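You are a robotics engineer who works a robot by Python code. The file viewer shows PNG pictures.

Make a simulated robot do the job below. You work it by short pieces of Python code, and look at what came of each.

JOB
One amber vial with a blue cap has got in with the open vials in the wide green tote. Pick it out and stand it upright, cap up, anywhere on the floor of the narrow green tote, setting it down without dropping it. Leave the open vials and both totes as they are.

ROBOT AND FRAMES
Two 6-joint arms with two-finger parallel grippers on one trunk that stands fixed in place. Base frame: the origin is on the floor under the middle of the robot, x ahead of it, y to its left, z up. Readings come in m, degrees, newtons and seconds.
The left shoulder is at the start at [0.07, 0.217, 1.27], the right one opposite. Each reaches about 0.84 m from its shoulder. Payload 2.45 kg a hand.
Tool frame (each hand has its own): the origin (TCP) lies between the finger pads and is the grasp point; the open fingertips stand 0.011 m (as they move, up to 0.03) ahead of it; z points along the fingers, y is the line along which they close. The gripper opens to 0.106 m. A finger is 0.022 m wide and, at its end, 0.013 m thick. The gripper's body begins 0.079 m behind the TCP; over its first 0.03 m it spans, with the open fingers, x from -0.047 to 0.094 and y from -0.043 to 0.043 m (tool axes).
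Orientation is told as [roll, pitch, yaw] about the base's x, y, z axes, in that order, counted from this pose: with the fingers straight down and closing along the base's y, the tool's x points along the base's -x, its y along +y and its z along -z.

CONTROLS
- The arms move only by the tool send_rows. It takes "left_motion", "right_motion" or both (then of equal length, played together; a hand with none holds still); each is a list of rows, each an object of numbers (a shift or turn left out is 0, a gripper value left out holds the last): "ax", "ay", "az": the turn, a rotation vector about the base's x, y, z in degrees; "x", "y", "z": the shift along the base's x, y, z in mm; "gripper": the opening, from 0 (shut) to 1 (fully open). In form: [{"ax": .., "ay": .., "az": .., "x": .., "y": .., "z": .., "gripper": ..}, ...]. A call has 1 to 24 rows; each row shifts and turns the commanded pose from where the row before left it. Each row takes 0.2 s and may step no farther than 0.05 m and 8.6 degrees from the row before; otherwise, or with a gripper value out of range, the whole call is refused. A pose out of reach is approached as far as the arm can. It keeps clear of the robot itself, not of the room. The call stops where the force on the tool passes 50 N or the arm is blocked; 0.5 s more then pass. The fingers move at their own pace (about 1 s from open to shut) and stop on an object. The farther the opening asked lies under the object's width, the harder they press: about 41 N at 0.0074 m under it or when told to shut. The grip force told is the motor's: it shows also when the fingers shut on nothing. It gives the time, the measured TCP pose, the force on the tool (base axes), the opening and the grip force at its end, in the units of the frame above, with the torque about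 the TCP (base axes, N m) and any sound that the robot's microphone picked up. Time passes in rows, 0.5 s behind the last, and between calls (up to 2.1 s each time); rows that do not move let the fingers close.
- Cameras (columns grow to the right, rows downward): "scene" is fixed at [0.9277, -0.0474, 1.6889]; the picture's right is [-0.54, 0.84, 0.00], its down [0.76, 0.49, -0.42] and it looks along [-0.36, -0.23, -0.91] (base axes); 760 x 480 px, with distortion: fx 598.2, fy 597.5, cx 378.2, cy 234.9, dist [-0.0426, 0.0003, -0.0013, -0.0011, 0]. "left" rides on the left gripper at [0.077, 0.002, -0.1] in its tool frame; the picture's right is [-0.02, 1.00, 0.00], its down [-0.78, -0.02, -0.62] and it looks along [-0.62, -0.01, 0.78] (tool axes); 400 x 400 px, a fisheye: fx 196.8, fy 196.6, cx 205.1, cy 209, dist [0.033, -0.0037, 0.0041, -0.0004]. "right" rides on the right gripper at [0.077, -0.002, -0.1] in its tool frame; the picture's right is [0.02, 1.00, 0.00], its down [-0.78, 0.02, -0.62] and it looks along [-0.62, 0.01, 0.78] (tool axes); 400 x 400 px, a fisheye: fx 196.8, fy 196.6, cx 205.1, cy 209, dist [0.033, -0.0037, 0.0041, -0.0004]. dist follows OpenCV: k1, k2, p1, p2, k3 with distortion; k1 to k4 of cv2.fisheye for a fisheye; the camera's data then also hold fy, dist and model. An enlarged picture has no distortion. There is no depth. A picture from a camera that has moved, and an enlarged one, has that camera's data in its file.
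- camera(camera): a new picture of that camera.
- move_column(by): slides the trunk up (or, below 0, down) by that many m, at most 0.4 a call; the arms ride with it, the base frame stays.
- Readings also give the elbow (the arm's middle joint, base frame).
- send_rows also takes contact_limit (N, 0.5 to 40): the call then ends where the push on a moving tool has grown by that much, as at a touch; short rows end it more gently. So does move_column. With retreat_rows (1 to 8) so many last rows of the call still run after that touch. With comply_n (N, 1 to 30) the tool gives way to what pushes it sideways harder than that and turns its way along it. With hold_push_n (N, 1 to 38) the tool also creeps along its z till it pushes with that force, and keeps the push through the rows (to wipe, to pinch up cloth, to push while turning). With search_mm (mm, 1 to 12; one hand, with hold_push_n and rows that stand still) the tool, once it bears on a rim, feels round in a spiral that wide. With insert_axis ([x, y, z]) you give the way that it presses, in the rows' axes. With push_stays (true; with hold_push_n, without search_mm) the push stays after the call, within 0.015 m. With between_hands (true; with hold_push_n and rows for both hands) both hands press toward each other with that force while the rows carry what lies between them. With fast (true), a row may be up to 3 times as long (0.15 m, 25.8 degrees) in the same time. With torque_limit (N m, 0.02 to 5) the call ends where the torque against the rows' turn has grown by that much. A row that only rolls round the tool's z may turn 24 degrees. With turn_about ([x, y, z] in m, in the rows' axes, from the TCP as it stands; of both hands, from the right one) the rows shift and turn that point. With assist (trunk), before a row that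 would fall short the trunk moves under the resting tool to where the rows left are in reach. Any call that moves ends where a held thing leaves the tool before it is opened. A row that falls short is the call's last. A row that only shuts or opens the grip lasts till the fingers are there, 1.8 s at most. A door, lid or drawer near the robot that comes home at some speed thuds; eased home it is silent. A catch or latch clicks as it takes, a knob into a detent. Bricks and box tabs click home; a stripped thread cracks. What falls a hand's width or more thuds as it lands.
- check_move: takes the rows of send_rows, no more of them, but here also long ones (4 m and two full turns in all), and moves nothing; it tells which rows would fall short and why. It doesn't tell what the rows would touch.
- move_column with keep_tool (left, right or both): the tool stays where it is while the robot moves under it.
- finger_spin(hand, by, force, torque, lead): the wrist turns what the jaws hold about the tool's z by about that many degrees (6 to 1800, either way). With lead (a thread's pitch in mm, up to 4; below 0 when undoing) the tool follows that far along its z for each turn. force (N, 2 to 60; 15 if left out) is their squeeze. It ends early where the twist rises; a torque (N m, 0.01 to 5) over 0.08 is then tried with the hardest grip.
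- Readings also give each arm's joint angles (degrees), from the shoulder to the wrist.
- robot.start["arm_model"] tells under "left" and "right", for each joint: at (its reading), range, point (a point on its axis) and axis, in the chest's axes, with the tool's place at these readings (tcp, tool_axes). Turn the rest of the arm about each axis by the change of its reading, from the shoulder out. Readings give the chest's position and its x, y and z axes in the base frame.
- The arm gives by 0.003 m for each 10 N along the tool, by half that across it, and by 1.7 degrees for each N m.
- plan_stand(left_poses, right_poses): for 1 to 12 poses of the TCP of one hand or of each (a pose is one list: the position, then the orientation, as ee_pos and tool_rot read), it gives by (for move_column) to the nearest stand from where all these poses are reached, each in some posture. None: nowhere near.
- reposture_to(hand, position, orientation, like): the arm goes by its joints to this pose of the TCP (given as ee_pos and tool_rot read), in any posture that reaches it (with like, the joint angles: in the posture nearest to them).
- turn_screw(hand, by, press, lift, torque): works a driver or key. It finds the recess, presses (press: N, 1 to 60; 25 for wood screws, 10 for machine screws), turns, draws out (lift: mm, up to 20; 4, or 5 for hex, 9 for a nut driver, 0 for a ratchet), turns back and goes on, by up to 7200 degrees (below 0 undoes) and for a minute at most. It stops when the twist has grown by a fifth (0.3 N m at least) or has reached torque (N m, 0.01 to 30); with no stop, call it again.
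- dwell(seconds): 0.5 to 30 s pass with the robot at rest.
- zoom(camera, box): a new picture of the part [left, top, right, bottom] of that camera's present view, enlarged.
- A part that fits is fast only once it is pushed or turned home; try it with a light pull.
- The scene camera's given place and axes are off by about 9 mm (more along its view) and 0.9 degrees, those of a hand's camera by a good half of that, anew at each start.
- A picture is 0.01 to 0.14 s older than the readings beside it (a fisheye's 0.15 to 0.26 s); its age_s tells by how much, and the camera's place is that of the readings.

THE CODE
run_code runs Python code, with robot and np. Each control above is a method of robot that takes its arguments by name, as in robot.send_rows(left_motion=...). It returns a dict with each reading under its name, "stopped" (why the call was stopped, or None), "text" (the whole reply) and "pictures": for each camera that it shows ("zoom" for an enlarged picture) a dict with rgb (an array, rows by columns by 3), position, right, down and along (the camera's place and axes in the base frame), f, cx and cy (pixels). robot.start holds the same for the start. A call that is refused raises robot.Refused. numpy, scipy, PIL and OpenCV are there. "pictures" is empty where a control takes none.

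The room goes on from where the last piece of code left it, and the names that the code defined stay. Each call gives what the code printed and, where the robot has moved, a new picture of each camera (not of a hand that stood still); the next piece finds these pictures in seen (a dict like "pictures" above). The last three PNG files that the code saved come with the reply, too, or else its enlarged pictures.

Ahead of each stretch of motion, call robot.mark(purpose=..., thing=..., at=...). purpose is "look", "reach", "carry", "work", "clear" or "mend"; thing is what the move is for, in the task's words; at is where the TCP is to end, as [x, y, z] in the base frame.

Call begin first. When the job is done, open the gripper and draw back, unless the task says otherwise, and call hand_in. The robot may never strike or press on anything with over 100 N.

Request:
begin()

```text
The code runs in /workdir/runs/start0.
t: 0.0
left_ee_pos: [0.5323, 0.216, 0.8045]
left_tool_rot: [0.1, 0.0, 0.1]
left_wrist_force: [0.6, 0.4, 0.2]
left_wrist_torque: [-0.03, 0.0, 0.01]
left_gripper_width: 0.1059
left_gripper_force: 0.0
left_joint angles: [21.5, 0.0, 0.0, 77.2, 0.0, -98.6, 0.0]
left_elbow: [0.2077, 0.2157, 1.003]
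right_ee_pos: [0.3101, -0.3678, 0.8048]
right_tool_rot: [0.1, 0.1, 0.0]
right_wrist_force: [0.5, -0.4, 0.7]
right_wrist_torque: [0.02, 0.01, 0.0]
right_gripper_width: 0.1059
right_gripper_force: 0.1
right_joint angles: [-30.3, 58.3, 0.0, 117.1, 49.2, -76.0, 23.5]
right_elbow: [0.0169, -0.4703, 1.1189]
trunk travel left (down, up): [-0.742, 0.198]
chest position: [0.0022, -0.0014, 1.2688]
chest axes: [[1.0, -0.0002, -0.0022], [0.0002, 1.0, 0.0009], [0.0022, -0.0009, 1.0]]
at 0 s; pictures: scene, right, left
```

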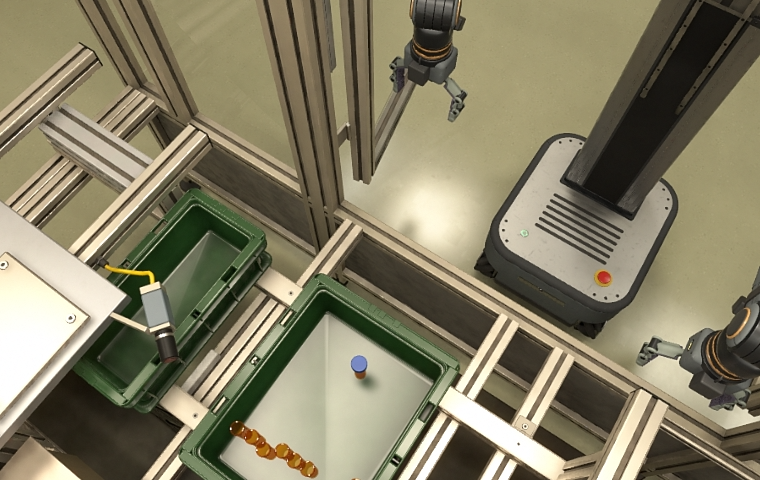

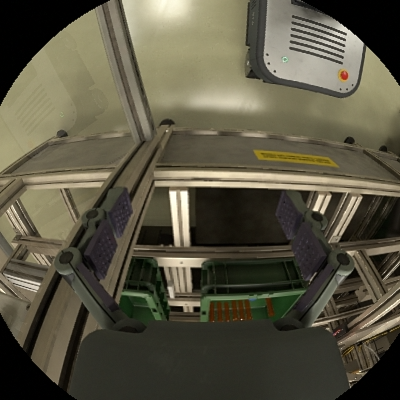

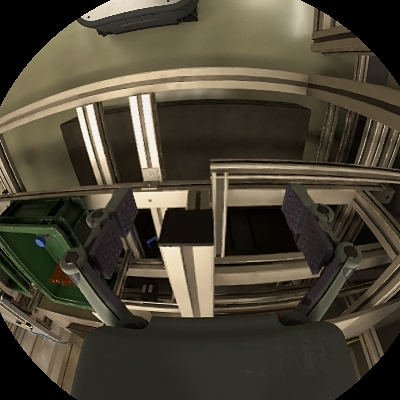

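```python
import numpy as np, cv2
from PIL import Image
st=robot.start
print(st.keys())
for k,v in st['pictures'].items():
    print(k,{a:(b if a!='rgb' else b.shape) for a,b in v.items()})
print(st['arm_model'])
for k in ['scene','left','right']:
    im=st['pictures'][k]['rgb']
    Image.fromarray(im).resize((im.shape[1]*2,im.shape[0]*2),Image.LANCZOS).save(f's_{k}.png')
```

```text
dict_keys(['stopped', 'text', 't', 'left_ee_pos', 'left_tool_rot', 'left_wrist_force', 'left_wrist_torque', 'left_gripper_width', 'left_gripper_force', 'left_joint angles', 'left_elbow', 'right_ee_pos', 'right_tool_rot', 'right_wrist_force', 'right_wrist_torque', 'right_gripper_width', 'right_gripper_force', 'right_joint angles', 'right_elbow', 'trunk travel left (down, up)', 'chest position', 'chest axes', 'pictures', 'arm_model'])
scene {'position': array([ 0.9277, -0.0474,  1.6889]), 'right': array([-0.5402,  0.8415,  0.    ]), 'down': array([ 0.7617,  0.489 , -0.425 ]), 'along': array([-0.3576, -0.2296, -0.9052]), 'f': 598.2, 'cx': 378.2, 'cy': 234.9, 'fy': 597.5, 'dist': array([-0.0426,  0.0003, -0.0013, -0.0011,  0.    ]), 'model': 'radial', 'age_s': 0.125, 'rgb': (480, 760, 3)}
right {'position': array([ 0.2328, -0.3686,  0.9065]), 'right': array([-0.021 ,  0.9998,  0.0022]), 'down': array([0.7839, 0.0151, 0.6206]), 'along': array([ 0.6205,  0.0147, -0.7841]), 'f': 196.8, 'cx': 205.1, 'cy': 209.0, 'fy': 196.6, 'dist': array([ 0.033 , -0.0037,  0.0041, -0.0004]), 'model': 'fisheye', 'age_s': 0.244, 'rgb': (400, 400, 3)}
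left {'position': array([0.4544, 0.2174, 0.9043]), 'right': array([0.0213, 0.9998, 0.0016]), 'down': array([ 0.7844, -0.0178,  0.62  ]), 'along': array([ 0.6199, -0.0119, -0.7846]), 'f': 196.8, 'cx': 205.1, 'cy': 209.0, 'fy': 196.6, 'dist': array([ 0.033 , -0.0037,  0.0041, -0.0004]), 'model': 'fisheye', 'age_s': 0.239, 'rgb': (400, 400, 3)}
{'left': {'at': [21.48, 0.0, 0.0, 77.17, 0.0, -98.57, -0.01], 'range': [[-66.0, 170.0], [-23.0, 147.0], [0.0, 0.0], [2.0, 144.0], [-164.0, 164.0], [-115.0, 55.0], [-172.0, 172.0]], 'point': [[0.0672, 0.1489, 0.0004], [0.0672, 0.2179, 0.0004], [0.1001, 0.2178, -0.0826], [0.2043, 0.2176, -0.2654], [0.3108, 0.2176, -0.2789], [0.5274, 0.2176, -0.2455], [0.5276, 0.2176, -0.3005]], 'axis': [[0.0, -1.0, 0.0009], [0.9298, 0.0003, 0.3682], [0.0, 0.0, 0.0], [0.0, -1.0, 0.001], [-0.9883, -0.0001, -0.1525], [0.0, -1.0, 0.0009], [-0.0034, 0.0009, 1.0]], 'slides': [False, False, False, False, False, False, False], 'tcp': [0.5282, 0.2174, -0.4625], 'tool_axes': [[-1.0, 0.0002, -0.0034], [0.0002, 1.0, -0.0009], [0.0034, -0.0009, -1.0]]}, 'right': {'at': [-30.26, 58.27, 0.0, 117.09, 49.19, -75.95, 23.55], 'range': [[-66.0, 170.0], [-23.0, 147.0], [0.0, 0.0], [2.0, 144.0], [-164.0, 164.0], [-115.0, 55.0], [-172.0, 172.0]], 'point': [[0.0672, -0.1465, 0.0007], [0.0672, -0.2155, 0.0008], [0.0437, -0.2915, -0.0397], [0.0142, -0.4687, -0.1492], [0.1108, -0.4512, -0.1927], [0.3059, -0.3664, -0.2453], [0.3061, -0.3664, -0.3003]], 'axis': [[0.0, -1.0, 0.0009], [-0.8649, 0.0005, 0.502], [0.0, 0.0, 0.0], [0.427, -0.5252, 0.7361], [0.8902, 0.3871, -0.2402], [0.3993, -0.9168, 0.0021], [0.0032, -0.0009, -1.0]], 'slides': [False, False, False, False, False, False, False], 'tcp': [0.3066, -0.3665, -0.4623], 'tool_axes': [[-1.0, 0.0002, -0.0032], [0.0002, 1.0, -0.0009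], [0.0032, -0.0009, -1.0]]}}
at 0 s; pictures: s_scene.png, s_left.png, s_right.png
```

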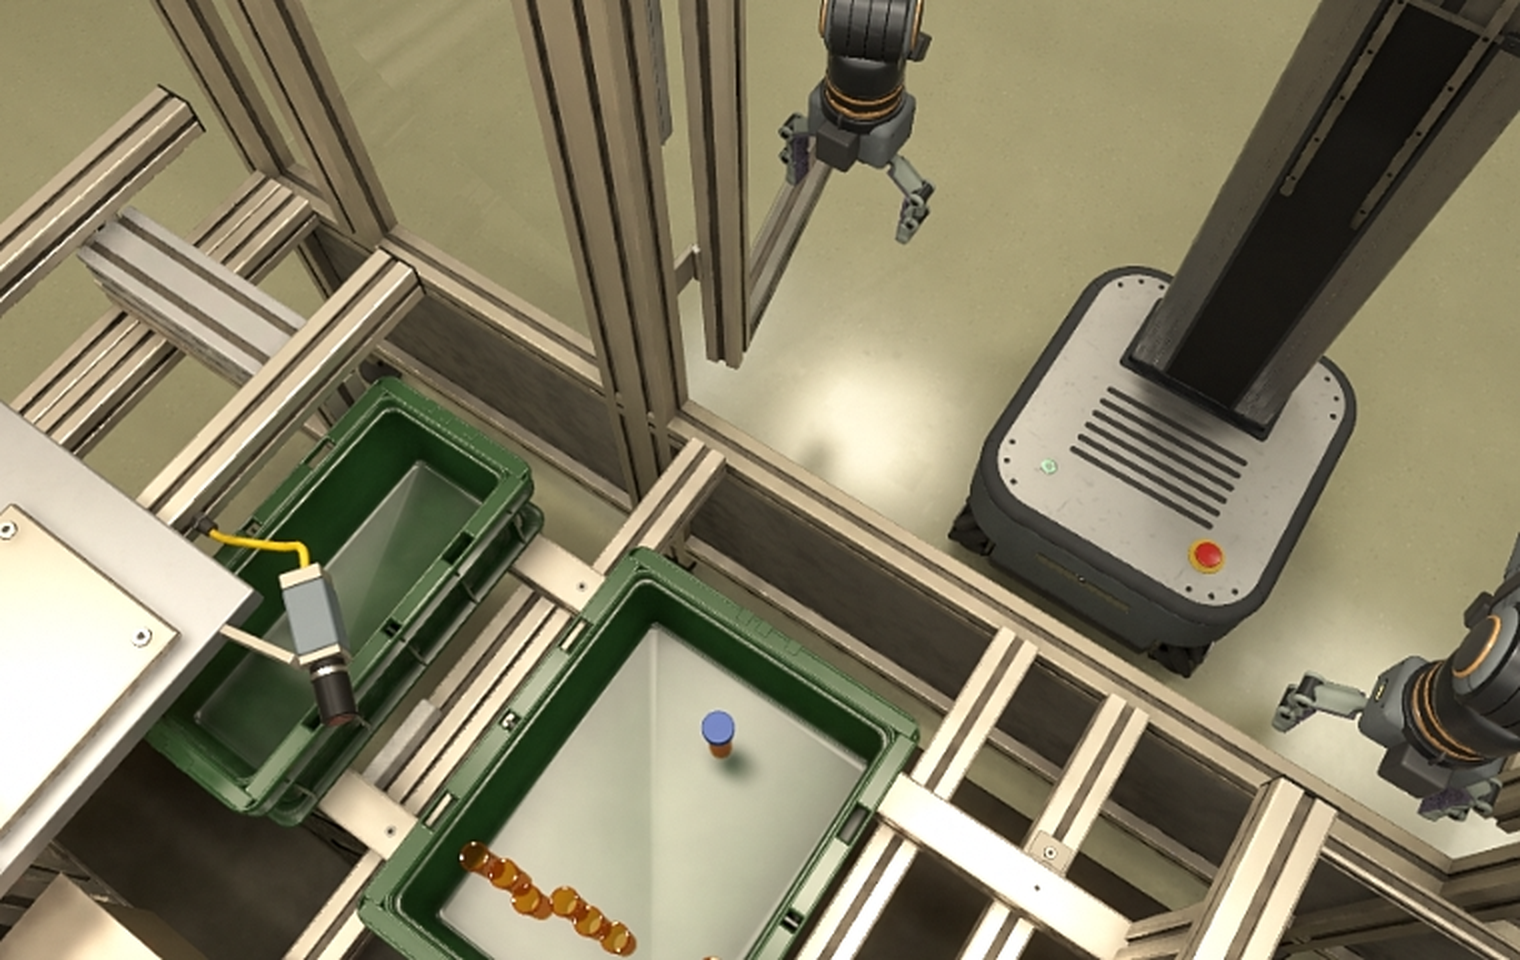

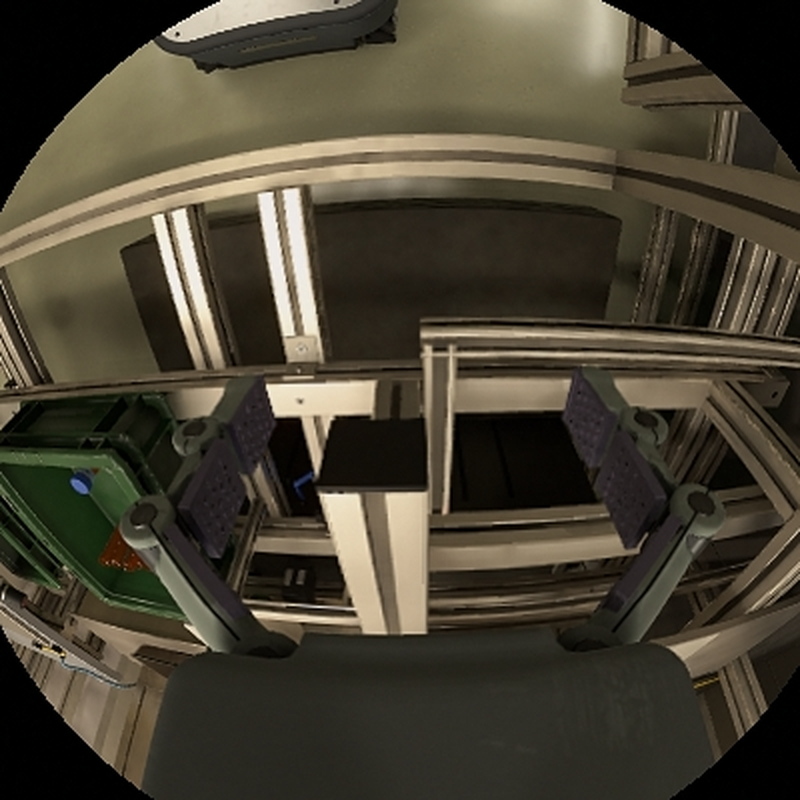

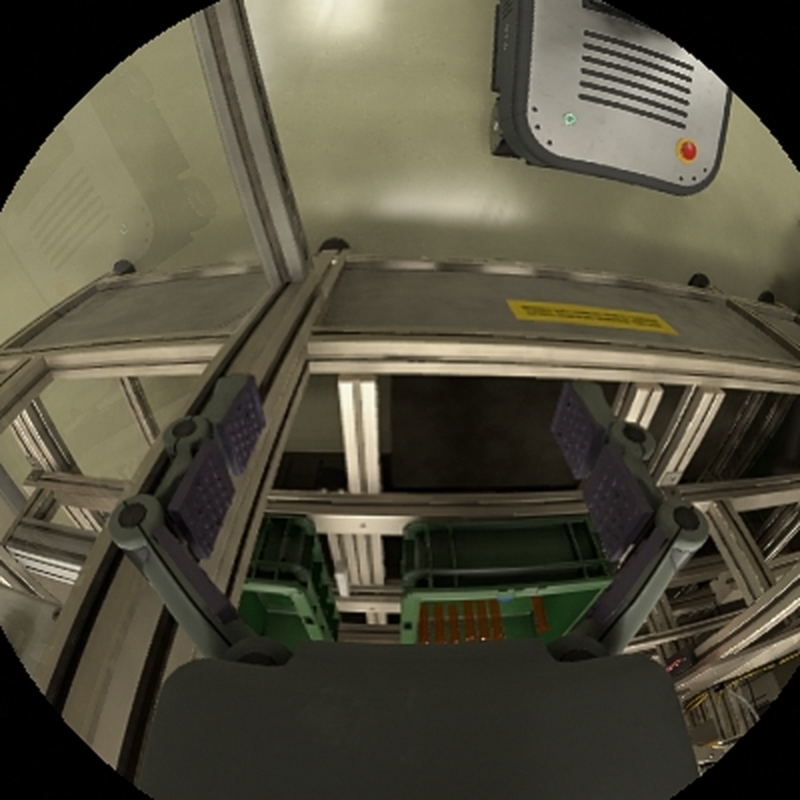

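```python
def ray(p,u,v):
    K=np.array([[p['f'],0,p['cx']],[0,p.get('fy',p['f']),p['cy']],[0,0,1.]])
    pt=np.array([[[u,v]]],float)
    if p.get('model')=='fisheye':
        xd=(u-p['cx'])/p['f']; yd=(v-p['cy'])/p['fy']; td=np.hypot(xd,yd); k=p['dist']; t=td
        for i in range(30):
            f=t*(1+k[0]*t**2+k[1]*t**4+k[2]*t**6+k[3]*t**8)-td
            t-=f/(1+3*k[0]*t**2+5*k[1]*t**4+7*k[2]*t**6+9*k[3]*t**8)
        c=np.array([np.sin(t)*xd/max(td,1e-9),np.sin(t)*yd/max(td,1e-9),np.cos(t)])
    elif p.get('dist') is not None:
        x,y=cv2.undistortPoints(pt,K,np.array(p['dist']))[0,0]; c=np.array([x,y,1])
    else:
        c=np.array([(u-p['cx'])/p['f'],(v-p['cy'])/p.get('fy',p['f']),1])
    d=c[0]*np.array(p['right'])+c[1]*np.array(p['down'])+c[2]*np.array(p['along'])
    return np.array(p['position']),d/np.linalg.norm(d)
def proj(p,X):
    X=np.array(X,float)-np.array(p['position'])
    c=np.array([X@np.array(p['right']),X@np.array(p['down']),X@np.array(p['along'])])
    if p.get('model')=='fisheye':
        r=np.hypot(c[0],c[1]); t=np.arctan2(r,c[2]);k=p['dist']
        td=t*(1+k[0]*t**2+k[1]*t**4+k[2]*t**6+k[3]*t**8)
        return np.array([p['cx']+p['f']*td*c[0]/r,p['cy']+p['fy']*td*c[1]/r])
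    x,y=c[0]/c[2],c[1]/c[2]
    if p.get('dist') is not None:
        k1,k2,p1,p2,k3=p['dist']; r2=x*x+y*y; g=1+k1*r2+k2*r2**2+k3*r2**3
        x,y=x*g+2*p1*x*y+p2*(r2+2*x*x), y*g+p1*(r2+2*y*y)+2*p2*x*y
    return np.array([p['cx']+p['f']*x,p['cy']+p.get('fy',p['f'])*y])
def tri(*rays):
    A=np.zeros((3,3));b=np.zeros(3)
    for o,d in rays:
        M=np.eye(3)-np.outer(d,d);A+=M;b+=M@o
    X=np.linalg.solve(A,b)
    return X.round(4),[round(float(np.linalg.norm(np.cross(X-o,d))),4) for o,d in rays]
def atz(r,z):
    o,d=r; return (o+d*(z-o[2])/d[2]).round(4)
def atx(r,x):
    o,d=r; return (o+d*(x-o[0])/d[0]).round(4)
def aty(r,y):
    o,d=r; return (o+d*(y-o[1])/d[1]).round(4)
Z={}
def zoom(name,cam,box):
    r=robot.zoom(camera=cam,box=box); p=r['pictures']['zoom']; Z[name]=p
    Image.fromarray(p['rgb']).save(name+'.png')
    print(name,{a:(b if a!='rgb' else b.shape) for a,b in p.items()})
    return p
S0=st['pictures']['scene'];L0=st['pictures']['left'];R0=st['pictures']['right']
zoom('a','scene',[320,330,400,410])
zoom('b','left',[0,190,110,300])
zoom('c','right',[190,240,320,340])
```

```text
a {'position': array([ 0.9277, -0.0474,  1.6889]), 'right': array([-0.5402,  0.8415,  0.    ]), 'down': array([ 0.7617,  0.489 , -0.425 ]), 'along': array([-0.3576, -0.2296, -0.9052]), 'f': 3545.9, 'cx': 487.8, 'cy': -565.6, 'age_s': 0.125, 'rgb': (479, 760, 3)}
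b {'position': array([0.4544, 0.2174, 0.9043]), 'right': array([0.0213, 0.9998, 0.0016]), 'down': array([ 0.7844, -0.0178,  0.62  ]), 'along': array([ 0.6199, -0.0119, -0.7846]), 'f': 318.6, 'cx': 566.2, 'cy': 97.6, 'age_s': 0.239, 'rgb': (400, 400, 3)}
c {'position': array([ 0.2328, -0.3686,  0.9065]), 'right': array([-0.021 ,  0.9998,  0.0022]), 'down': array([0.7839, 0.0151, 0.6206]), 'along': array([ 0.6205,  0.0147, -0.7841]), 'f': 463.6, 'cx': 41.2, 'cy': -41.6, 'age_s': 0.244, 'rgb': (400, 400, 3)}
at 0 s; pictures: a.png, b.png, c.png
```

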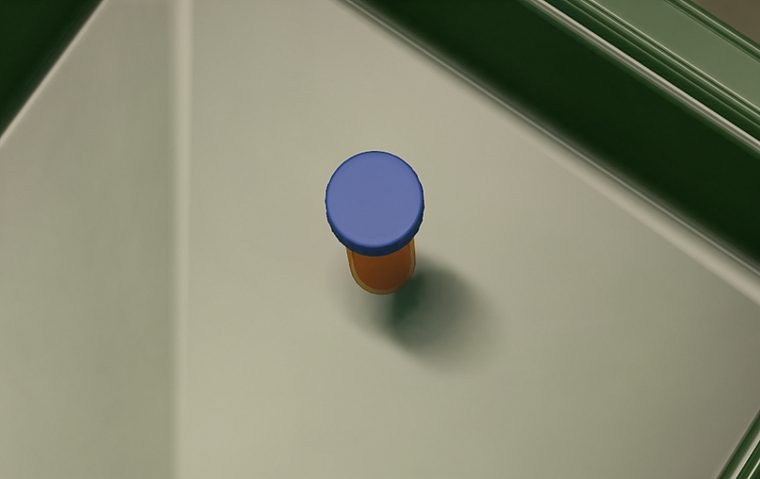

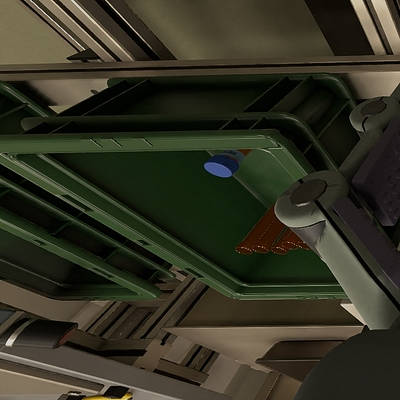

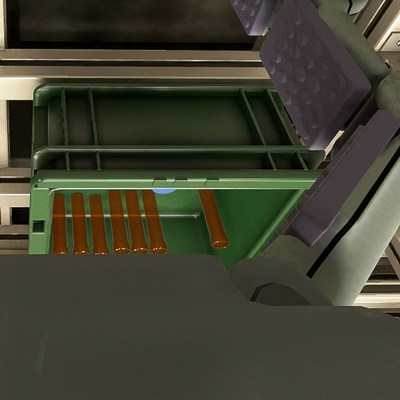

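```python
print('cap',tri(ray(Z['a'],375,199),ray(Z['b'],218,170)))
print('cap',tri(ray(Z['a'],375,199),ray(Z['b'],218,170),ray(Z['c'],164,189)))
zoom('d','scene',[40,160,320,430])
zoom('e','scene',[160,250,480,480])
zoom('f','left',[0,230,100,380])
```

```text
cap (array([ 0.7467, -0.2025,  0.6604]), [0.001, 0.001])
cap (array([ 0.7506, -0.2105,  0.6582]), [0.0087, 0.0031, 0.01])
d {'position': array([ 0.9277, -0.0474,  1.6889]), 'right': array([-0.5402,  0.8415,  0.    ]), 'down': array([ 0.7617,  0.489 , -0.425 ]), 'along': array([-0.3576, -0.2296, -0.9052]), 'f': 1041.6, 'cx': 703.4, 'cy': 131.7, 'age_s': 0.125, 'rgb': (479, 760, 3)}
e {'position': array([ 0.9277, -0.0474,  1.6889]), 'right': array([-0.5402,  0.8415,  0.    ]), 'down': array([ 0.7617,  0.489 , -0.425 ]), 'along': array([-0.3576, -0.2296, -0.9052]), 'f': 1225.3, 'cx': 500.8, 'cy': -31.1, 'age_s': 0.125, 'rgb': (479, 760, 3)}
f {'position': array([0.4544, 0.2174, 0.9043]), 'right': array([0.0213, 0.9998, 0.0016]), 'down': array([ 0.7844, -0.0178,  0.62  ]), 'along': array([ 0.6199, -0.0119, -0.7846]), 'f': 197.3, 'cx': 423.0, 'cy': -23.4, 'age_s': 0.239, 'rgb': (400, 400, 3)}
at 0 s; pictures: d.png, e.png, f.png
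```

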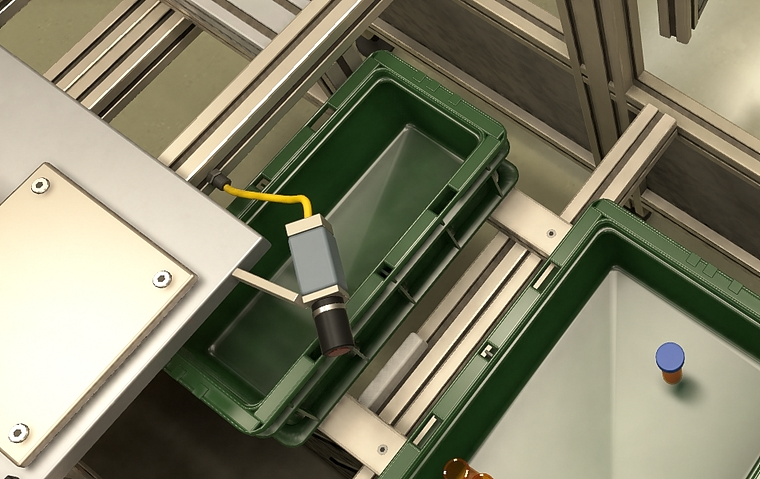

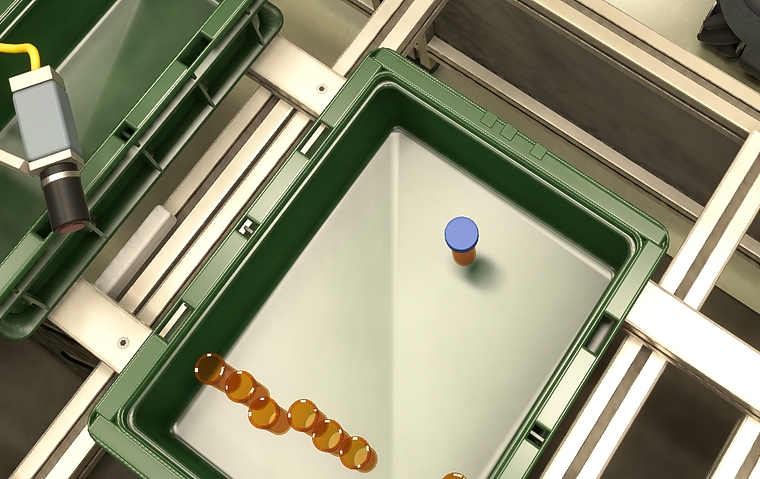

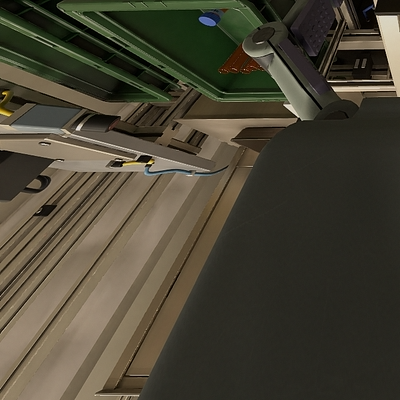

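```python
print('wide near-right',tri(ray(Z['e'],666,234),ray(Z['b'],276,137)))
print('wide near-left',tri(ray(Z['e'],381,49),ray(Z['c'],32,183)))
print('wide far-left',tri(ray(Z['e'],91,420),ray(Z['b'],237,298)))
print('narrow far-right',tri(ray(Z['d'],255,432),ray(Z['b'],160,297)))
print('lens',tri(ray(Z['d'],340,350),ray(Z['b'],68,336)))
print('open vial',tri(ray(Z['e'],209,369),ray(Z['c'],61,251)))
for z in (0.66,0.68,0.70):
    print(z,[atz(ray(Z['d'],*p),z) for p in [(378,52),(507,130),(255,433),(165,365),(380,78),(483,138),(250,408)]])
    print(z,[atz(ray(Z['e'],*p),z) for p in [(381,49),(666,234),(91,420),(388,80),(636,238),(128,420)]])
for z in (0.54,0.56,0.58):
    print(z,atz(ray(Z['a'],381,261),z),[atz(ray(Z['e'],*p),z) for p in [(395,130),(613,277),(172,430)]],[atz(ray(Z['d'],*p),z) for p in [(409,125),(209,352)]])
zoom('g','right',[100,200,220,340])
zoom('h','left',[0,280,60,350])
zoom('i','scene',[220,0,480,260])
```

```text
wide near-right (array([ 0.6623, -0.0579,  0.693 ]), [0.0002, 0.0002])
wide near-left (array([ 0.6574, -0.3567,  0.6977]), [0.0115, 0.0115])
wide far-left (array([ 1.0299, -0.3508,  0.6947]), [0.0082, 0.0082])
narrow far-right (array([ 1.0247, -0.4777,  0.6942]), [0.008, 0.008])
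lens (array([ 0.924 , -0.4291,  0.7754]), [0.0067, 0.0067])
open vial (array([ 0.9481, -0.3208,  0.6532]), [0.0051, 0.0051])
0.66 [array([ 0.6363, -0.6722,  0.66  ]), array([ 0.6354, -0.49  ,  0.66  ]), array([ 1.0231, -0.4981,  0.66  ]), array([ 1.0226, -0.6183,  0.66  ]), array([ 0.6608, -0.6486,  0.66  ]), array([ 0.6572, -0.5061,  0.66  ]), array([ 1.0082, -0.5186,  0.66  ])]
0.66 [array([ 0.6465, -0.3561,  0.66  ]), array([ 0.6536, -0.0581,  0.66  ]), array([ 1.028 , -0.3682,  0.66  ]), array([ 0.6673, -0.3338,  0.66  ]), array([ 0.6702, -0.0776,  0.66  ]), array([ 1.0122, -0.3436,  0.66  ])]
0.68 [array([ 0.642, -0.66 ,  0.68 ]), array([ 0.6411, -0.4814,  0.68  ]), array([ 1.0212, -0.4894,  0.68  ]), array([ 1.0207, -0.6072,  0.68  ]), array([ 0.666 , -0.6369,  0.68  ]), array([ 0.6624, -0.4972,  0.68  ]), array([ 1.0066, -0.5094,  0.68  ])]
0.68 [array([ 0.652 , -0.3501,  0.68  ]), array([ 0.6589, -0.0579,  0.68  ]), array([ 1.026, -0.362,  0.68 ]), array([ 0.6724, -0.3283,  0.68  ]), array([ 0.6752, -0.0771,  0.68  ]), array([ 1.0105, -0.3378,  0.68  ])]
0.7 [array([ 0.6477, -0.6479,  0.7   ]), array([ 0.6467, -0.4728,  0.7   ]), array([ 1.0193, -0.4806,  0.7   ]), array([ 1.0189, -0.5961,  0.7   ]), array([ 0.6712, -0.6252,  0.7   ]), array([ 0.6677, -0.4883,  0.7   ]), array([ 1.005 , -0.5003,  0.7   ])]
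0.7 [array([ 0.6574, -0.3441,  0.7   ]), array([ 0.6643, -0.0577,  0.7   ]), array([ 1.0241, -0.3557,  0.7   ]), array([ 0.6775, -0.3227,  0.7   ]), array([ 0.6802, -0.0765,  0.7   ]), array([ 1.0089, -0.3321,  0.7   ])]
0.54 [ 0.7403 -0.2087  0.54  ] [array([ 0.6757, -0.3319,  0.54  ]), array([ 0.683, -0.081,  0.54 ]), array([ 1.0075, -0.3401,  0.54  ])] [array([ 0.6606, -0.6465,  0.54  ]), array([ 0.9969, -0.6542,  0.54  ])]
0.56 [ 0.7436 -0.2058  0.56  ] [array([ 0.6801, -0.3269,  0.56  ]), array([ 0.6873, -0.0804,  0.56  ]), array([ 1.0061, -0.335 ,  0.56  ])] [array([ 0.6652, -0.6361,  0.56  ]), array([ 0.9957, -0.6437,  0.56  ])]
0.58 [ 0.7469 -0.203   0.58  ] [array([ 0.6845, -0.322 ,  0.58  ]), array([ 0.6915, -0.0798,  0.58  ]), array([ 1.0047, -0.3299,  0.58  ])] [array([ 0.6699, -0.6256,  0.58  ]), array([ 0.9945, -0.6331,  0.58  ])]
g {'position': array([ 0.2328, -0.3686,  0.9065]), 'right': array([-0.021 ,  0.9998,  0.0022]), 'down': array([0.7839, 0.0151, 0.6206]), 'along': array([ 0.6205,  0.0147, -0.7841]), 'f': 438.3, 'cx': 331.9, 'cy': 21.9, 'age_s': 0.244, 'rgb': (400, 400, 3)}
h {'position': array([0.4544, 0.2174, 0.9043]), 'right': array([0.0213, 0.9998, 0.0016]), 'down': array([ 0.7844, -0.0178,  0.62  ]), 'along': array([ 0.6199, -0.0119, -0.7846]), 'f': 237.0, 'cx': 508.1, 'cy': -108.5, 'age_s': 0.239, 'rgb': (400, 400, 3)}
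i {'position': array([ 0.9277, -0.0474,  1.6889]), 'right': array([-0.5402,  0.8415,  0.    ]), 'down': array([ 0.7617,  0.489 , -0.425 ]), 'along': array([-0.3576, -0.2296, -0.9052]), 'f': 1092.8, 'cx': 431.6, 'cy': 432.7, 'age_s': 0.125, 'rgb': (479, 760, 3)}
at 0 s; pictures: g.png, h.png, i.png
```

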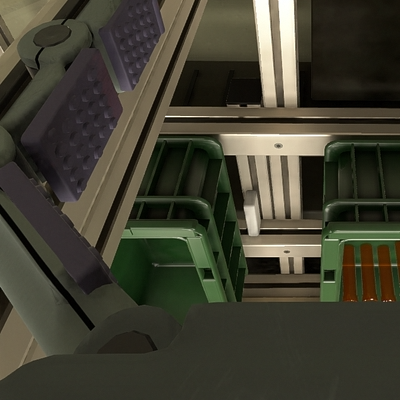

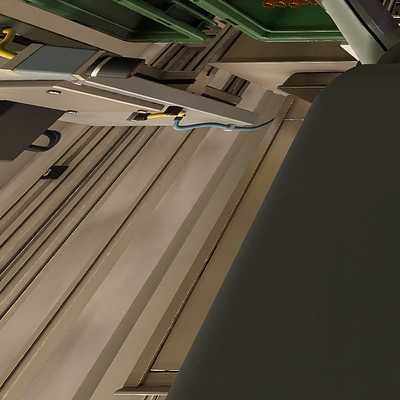

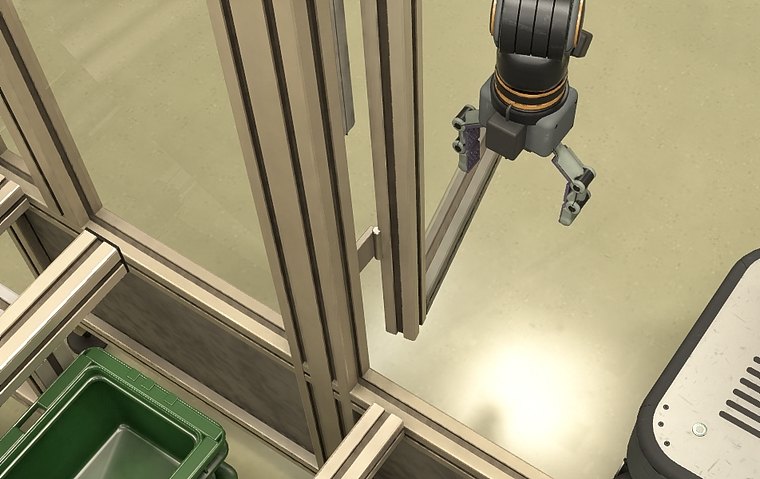

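```python
print('bolt1',tri(ray(Z['d'],551,233),ray(Z['g'],279,146)))
print('bolt2',tri(ray(Z['d'],382,449),ray(Z['g'],287,251)))
print('estop',tri(ray(S0,603.5,277.5),ray(R0,344,75)))
print('bolt3',tri(ray(S0,525,426),ray(L0,151,174)))
def az(r):
    o,d=r; return o[:2],d[:2]/np.linalg.norm(d[:2])
for n,p,uv in [('S right',Z['i'],(325,0)),('S right',Z['i'],(367,370)),('S left',Z['i'],(207,0)),('S left',Z['i'],(320,470)),('S mid',Z['i'],(268,0)),('R right',Z['g'],(207,0)),('R right',Z['g'],(112,255)),('R right',R0,(154,185)),('door S',Z['i'],(360,0)),('door S',Z['i'],(388,333)),('door S r',Z['i'],(423,0)),('door S r',Z['i'],(425,322))]:
    r=ray(p,*uv); print(n,[atx(r,x)[[0,1,2]] for x in (0.42,0.46,0.50,0.54)])
# front rail
for n,p,uv in [('S front top',Z['i'],(367,370)),('S front top',Z['i'],(540,479)),('S back top',Z['i'],(357,390)),('L front',L0,(200,67)),('L back',L0,(200,90)),('R',R0,(205,168)),('R',R0,(205,187))]:
    r=ray(p,*uv); print(n,[atx(r,x) for x in (0.44,0.46,0.48,0.50,0.52)])
zoom('j','right',[60,100,200,240])
zoom('k','right',[0,180,180,400])
zoom('l','right',[40,0,200,160])
```

```text
bolt1 (array([ 0.6875, -0.4152,  0.5759]), [0.0086, 0.0086])
bolt2 (array([ 0.9725, -0.4201,  0.5749]), [0.006, 0.006])
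estop (array([0.1412, 0.1424, 0.2187]), [0.0115, 0.0115])
bolt3 (array([0.6522, 0.1001, 0.5305]), [0.0051, 0.0051])
S right [array([ 0.42  , -0.4704,  1.072 ]), array([ 0.46  , -0.4371,  1.1206]), array([ 0.5   , -0.4037,  1.1692]), array([ 0.54  , -0.3704,  1.2178])]
S right [array([ 0.42  , -0.4699,  0.4782]), array([ 0.46  , -0.4366,  0.5736]), array([ 0.5   , -0.4033,  0.669 ]), array([ 0.54  , -0.3701,  0.7644])]
S left [array([ 0.42  , -0.5996,  1.0064]), array([ 0.46  , -0.5561,  1.0602]), array([ 0.5   , -0.5126,  1.1139]), array([ 0.54  , -0.469 ,  1.1677])]
S left [array([ 4.200e-01, -5.963e-01, -2.000e-04]), array([ 0.46  , -0.553 ,  0.1328]), array([ 0.5   , -0.5098,  0.2659]), array([ 0.54  , -0.4665,  0.399 ])]
S mid [array([ 0.42  , -0.5295,  1.042 ]), array([ 0.46  , -0.4915,  1.0929]), array([ 0.5   , -0.4536,  1.1439]), array([ 0.54  , -0.4156,  1.1949])]
R right [array([ 0.42  , -0.455 ,  0.6465]), array([ 0.46  , -0.4734,  0.5909]), array([ 0.5   , -0.4919,  0.5354]), array([ 0.54  , -0.5103,  0.4798])]
R right [array([ 0.42  , -0.4541,  0.8252]), array([ 0.46  , -0.4724,  0.8078]), array([ 0.5   , -0.4907,  0.7904]), array([ 0.54  , -0.509 ,  0.7731])]
R right [array([ 0.42  , -0.4585,  0.6007]), array([ 0.46  , -0.4776,  0.5354]), array([ 0.5   , -0.4968,  0.4701]), array([ 0.54  , -0.516 ,  0.4047])]
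door S [array([ 0.42  , -0.4367,  1.0891]), array([ 0.46  , -0.406 ,  1.1364]), array([ 0.5   , -0.3754,  1.1836]), array([ 0.54  , -0.3447,  1.2309])]
door S [array([ 0.42  , -0.4327,  0.6042]), array([ 0.46  , -0.4024,  0.6897]), array([ 0.5   , -0.372 ,  0.7751]), array([ 0.54  , -0.3416,  0.8606])]
door S r [array([ 0.42  , -0.3806,  1.1177]), array([ 0.46  , -0.3544,  1.1627]), array([ 0.5   , -0.3281,  1.2077]), array([ 0.54  , -0.3018,  1.2527])]
door S r [array([ 0.42  , -0.3818,  0.6745]), array([ 0.46  , -0.3555,  0.7544]), array([ 0.5   , -0.3291,  0.8343]), array([ 0.54  , -0.3028,  0.9143])]
S front top [array([ 0.44  , -0.4533,  0.5259]), array([ 0.46  , -0.4366,  0.5736]), array([ 0.48  , -0.42  ,  0.6213]), array([ 0.5   , -0.4033,  0.669 ]), array([ 0.52  , -0.3867,  0.7167])]
S front top [array([ 0.44  , -0.2088,  0.5006]), array([ 0.46  , -0.2022,  0.5494]), array([ 0.48  , -0.1956,  0.5981]), array([ 0.5   , -0.189 ,  0.6468]), array([ 0.52  , -0.1823,  0.6956])]
S back top [array([ 0.44  , -0.4734,  0.4524]), array([ 0.46  , -0.4559,  0.5031]), array([ 0.48  , -0.4385,  0.5538]), array([ 0.5   , -0.421 ,  0.6045]), array([ 0.52  , -0.4035,  0.6553])]
L front [array([0.44  , 0.2104, 0.5662]), array([0.46  , 0.2201, 1.0358]), array([0.48  , 0.2299, 1.5053]), array([0.5   , 0.2397, 1.9749]), array([0.52  , 0.2495, 2.4444])]
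L back [array([0.44  , 0.2223, 1.1104]), array([0.46  , 0.2155, 0.8241]), array([0.48  , 0.2086, 0.5379]), array([0.5   , 0.2018, 0.2516]), array([ 0.52  ,  0.1949, -0.0346])]
R [array([ 0.44  , -0.3636,  0.4896]), array([ 0.46  , -0.3631,  0.4493]), array([ 0.48  , -0.3626,  0.4091]), array([ 0.5   , -0.3621,  0.3689]), array([ 0.52  , -0.3617,  0.3286])]
R [array([ 0.44  , -0.3637,  0.5743]), array([ 0.46  , -0.3633,  0.5422]), array([ 0.48  , -0.3628,  0.5101]), array([ 0.5   , -0.3623,  0.478 ]), array([ 0.52  , -0.3619,  0.446 ])]
j {'position': array([ 0.2328, -0.3686,  0.9065]), 'right': array([-0.021 ,  0.9998,  0.0022]), 'down': array([0.7839, 0.0151, 0.6206]), 'along': array([ 0.6205,  0.0147, -0.7841]), 'f': 408.6, 'cx': 410.5, 'cy': 315.0, 'age_s': 0.244, 'rgb': (400, 400, 3)}
k {'position': array([ 0.2328, -0.3686,  0.9065]), 'right': array([-0.021 ,  0.9998,  0.0022]), 'down': array([0.7839, 0.0151, 0.6206]), 'along': array([ 0.6205,  0.0147, -0.7841]), 'f': 168.6, 'cx': 361.5, 'cy': 38.1, 'age_s': 0.244, 'rgb': (400, 400, 3)}
l {'position': array([ 0.2328, -0.3686,  0.9065]), 'right': array([-0.021 ,  0.9998,  0.0022]), 'down': array([0.7839, 0.0151, 0.6206]), 'along': array([ 0.6205,  0.0147, -0.7841]), 'f': 188.8, 'cx': 404.7, 'cy': 404.7, 'age_s': 0.244, 'rgb': (400, 400, 3)}
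at 0 s; pictures: j.png, k.png, l.png
```

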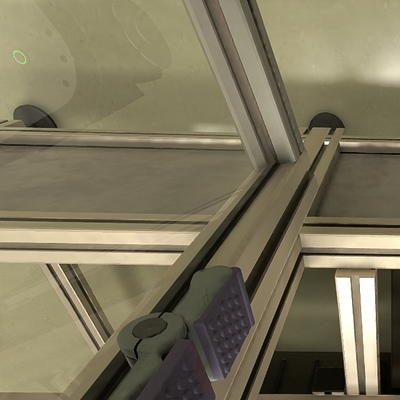

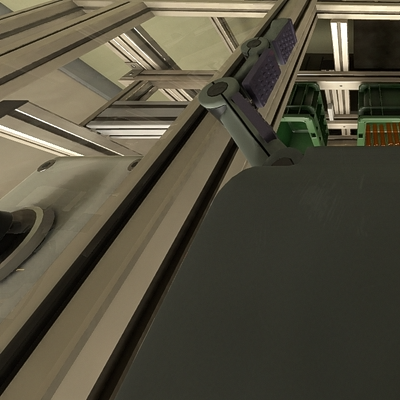

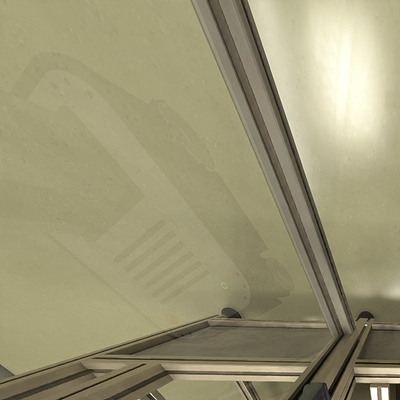

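```python
from PIL import ImageDraw
def mark_pts(name,pts,sc=1,out=None):
    p=Z[name] if isinstance(name,str) else name
    im=Image.fromarray(p['rgb']); im=im.resize((im.width*sc,im.height*sc),Image.LANCZOS); d=ImageDraw.Draw(im)
    for X in pts:
        u,v=(proj(p,X)+0.5)*sc-0.5; d.ellipse([u-2,v-2,u+2,v+2],outline='red')
    im.save(out or name+'.png')
zoom('m','scene',[380,0,480,130])
zoom('n','scene',[625,280,760,430])
for nm,k in (('m','right'),('n','left')):
    T=np.array(st[k+'_ee_pos'])
    pts=[T+[0,s*0.053,-0.011] for s in(-1,1)]+[T+[dx,s*0.053,-0.011] for s in(-1,1) for dx in(-.011,.011)]+[T+[0,0,h] for h in (0,0.079,0.162,0.217)]
    print([proj(Z[nm],X).round(1) for X in pts])
    mark_pts(nm,pts,2)
print([atz(ray(R0,*p),0.53) for p in [(153,140),(121,0),(135,141),(96,0)]])
print([atz(ray(Z['i'],*p),0.53) for p in [(425,322),(500,160)]])
```

```text
m {'position': array([ 0.9277, -0.0474,  1.6889]), 'right': array([-0.5402,  0.8415,  0.    ]), 'down': array([ 0.7617,  0.489 , -0.425 ]), 'along': array([-0.3576, -0.2296, -0.9052]), 'f': 2176.5, 'cx': 189.8, 'cy': 861.2, 'age_s': 0.125, 'rgb': (479, 760, 3)}
n {'position': array([ 0.9277, -0.0474,  1.6889]), 'right': array([-0.5402,  0.8415,  0.    ]), 'down': array([ 0.7617,  0.489 , -0.425 ]), 'along': array([-0.3576, -0.2296, -0.9052]), 'f': 1846.7, 'cx': -487.4, 'cy': -141.1, 'age_s': 0.125, 'rgb': (479, 760, 3)}
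[array([227.6, 330. ]), array([406.2, 421.4]), array([239. , 315.5]), array([216.1, 344.5]), array([417.2, 406.3]), array([395.1, 436.5]), array([317.1, 361.4]), array([326. , 255.1]), array([336.8, 126.1]), array([344.9,  28.7])]
[array([311. , 231.4]), array([520.4, 350.6]), array([319.6, 212.7]), array([302.3, 250.2]), array([528.3, 330.8]), array([512.4, 370.4]), array([424.4, 285.2]), array([504.9, 246.3]), array([606.4, 197.3]), array([685.9, 158.9])]
[array([ 0.3566, -0.4694,  0.53  ]), array([ 0.0767, -0.5151,  0.53  ]), array([ 0.357 , -0.5078,  0.53  ]), array([ 0.0641, -0.5638,  0.53  ])]
[array([ 0.3477, -0.4294,  0.53  ]), array([ 0.0844, -0.4809,  0.53  ])]
at 0 s; pictures: m.png, n.png
```

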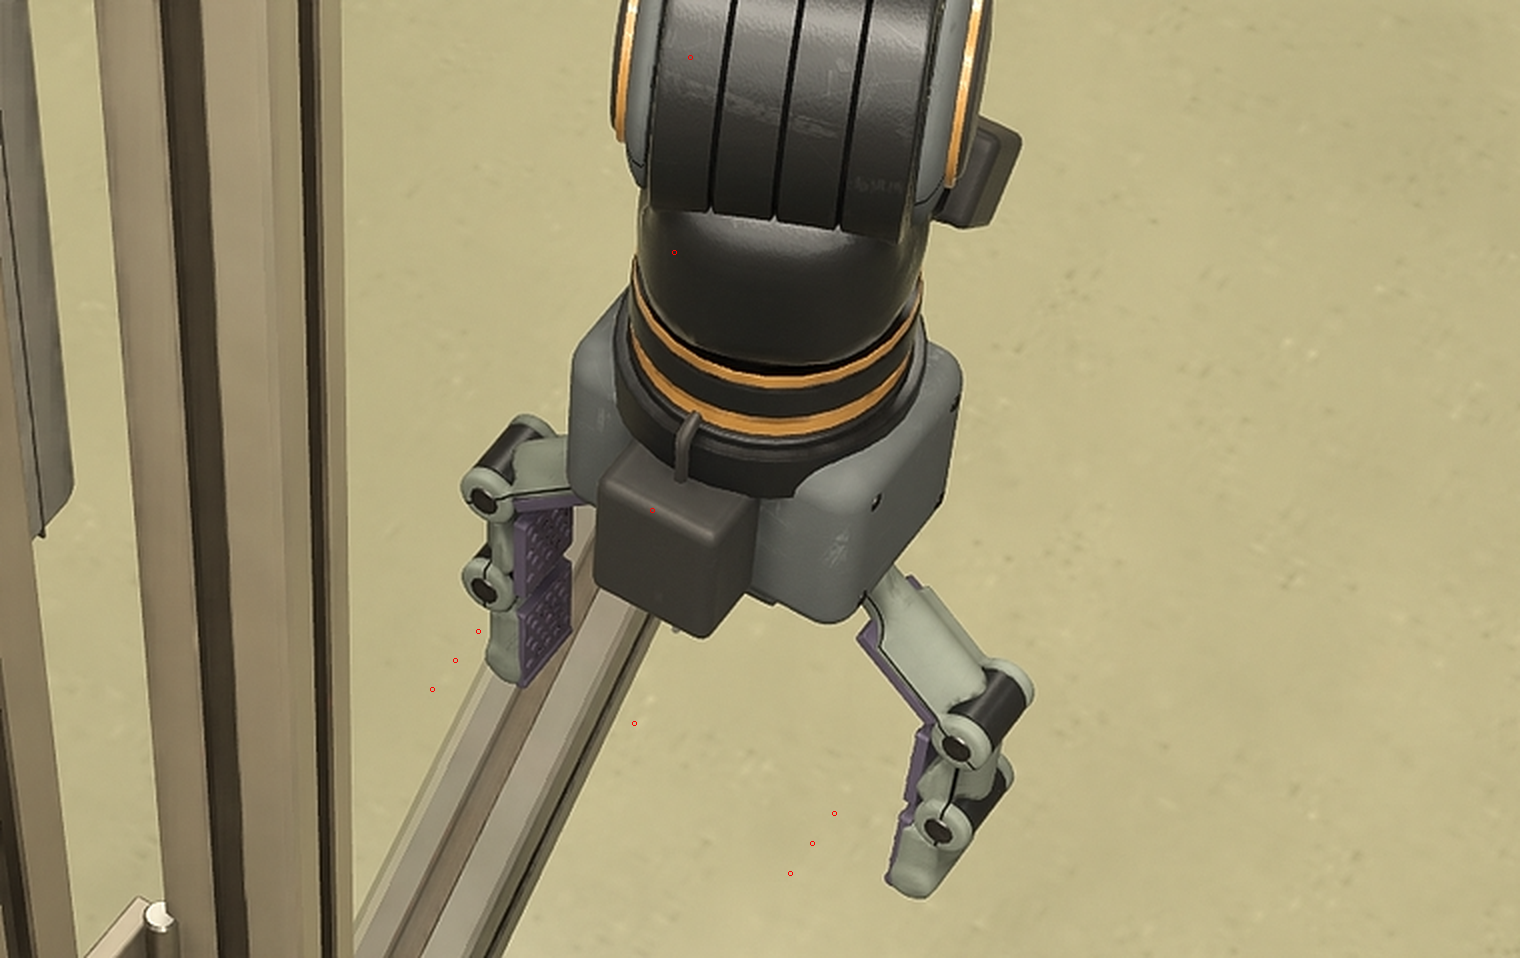

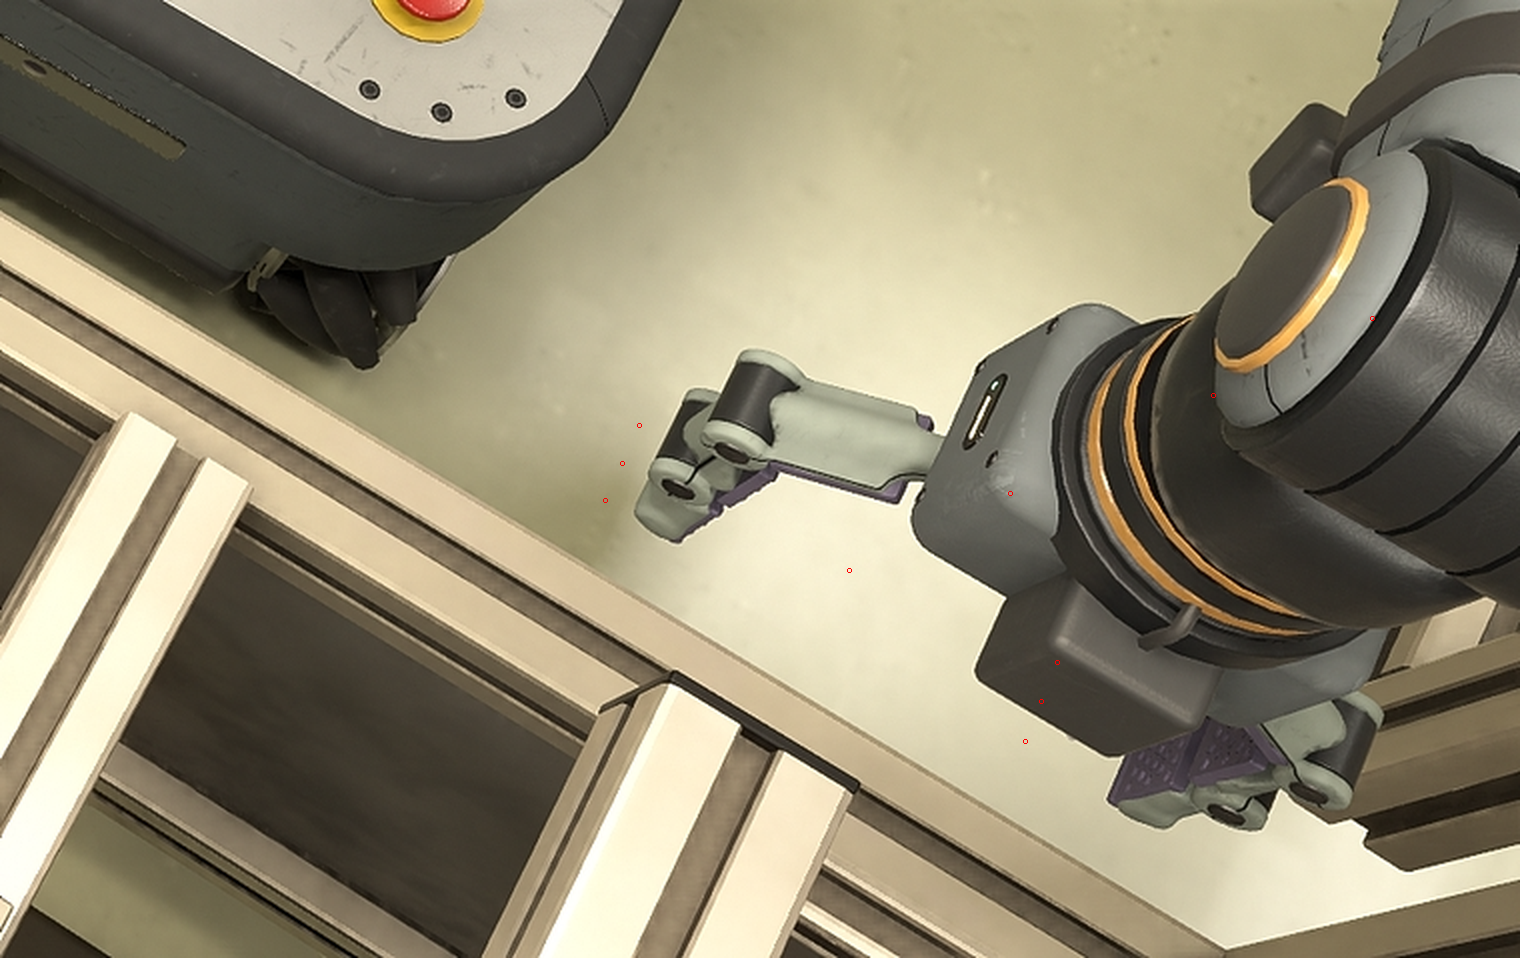

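```python
def zq(name,cam,box):
    r=robot.zoom(camera=cam,box=box); Z[name]=r['pictures']['zoom']; return Z[name]
def sheet(names,out,sc=1):
    ims=[Image.fromarray(Z[n]['rgb']) for n in names]
    ims=[i.resize((i.width*sc,i.height*sc),Image.LANCZOS) for i in ims]
    W=sum(i.width for i in ims);H=max(i.height for i in ims)
    s=Image.new('RGB',(W,H));x=0
    for i in ims: s.paste(i,(x,0));x+=i.width
    s.save(out)
zq('r1','right',[265,35,365,100]); zq('r2','right',[100,165,310,290])
zq('l1','left',[120,150,180,210]); zq('l2','left',[100,165,320,290])
zq('s1','scene',[490,200,640,310]); zq('s2','scene',[480,370,680,470])
sheet(['r1','r2'],'a.png',2);sheet(['l1','l2'],'b.png',2);sheet(['s1','s2'],'c.png',1)
```

```text
at 0 s; pictures: a.png, b.png, c.png
```

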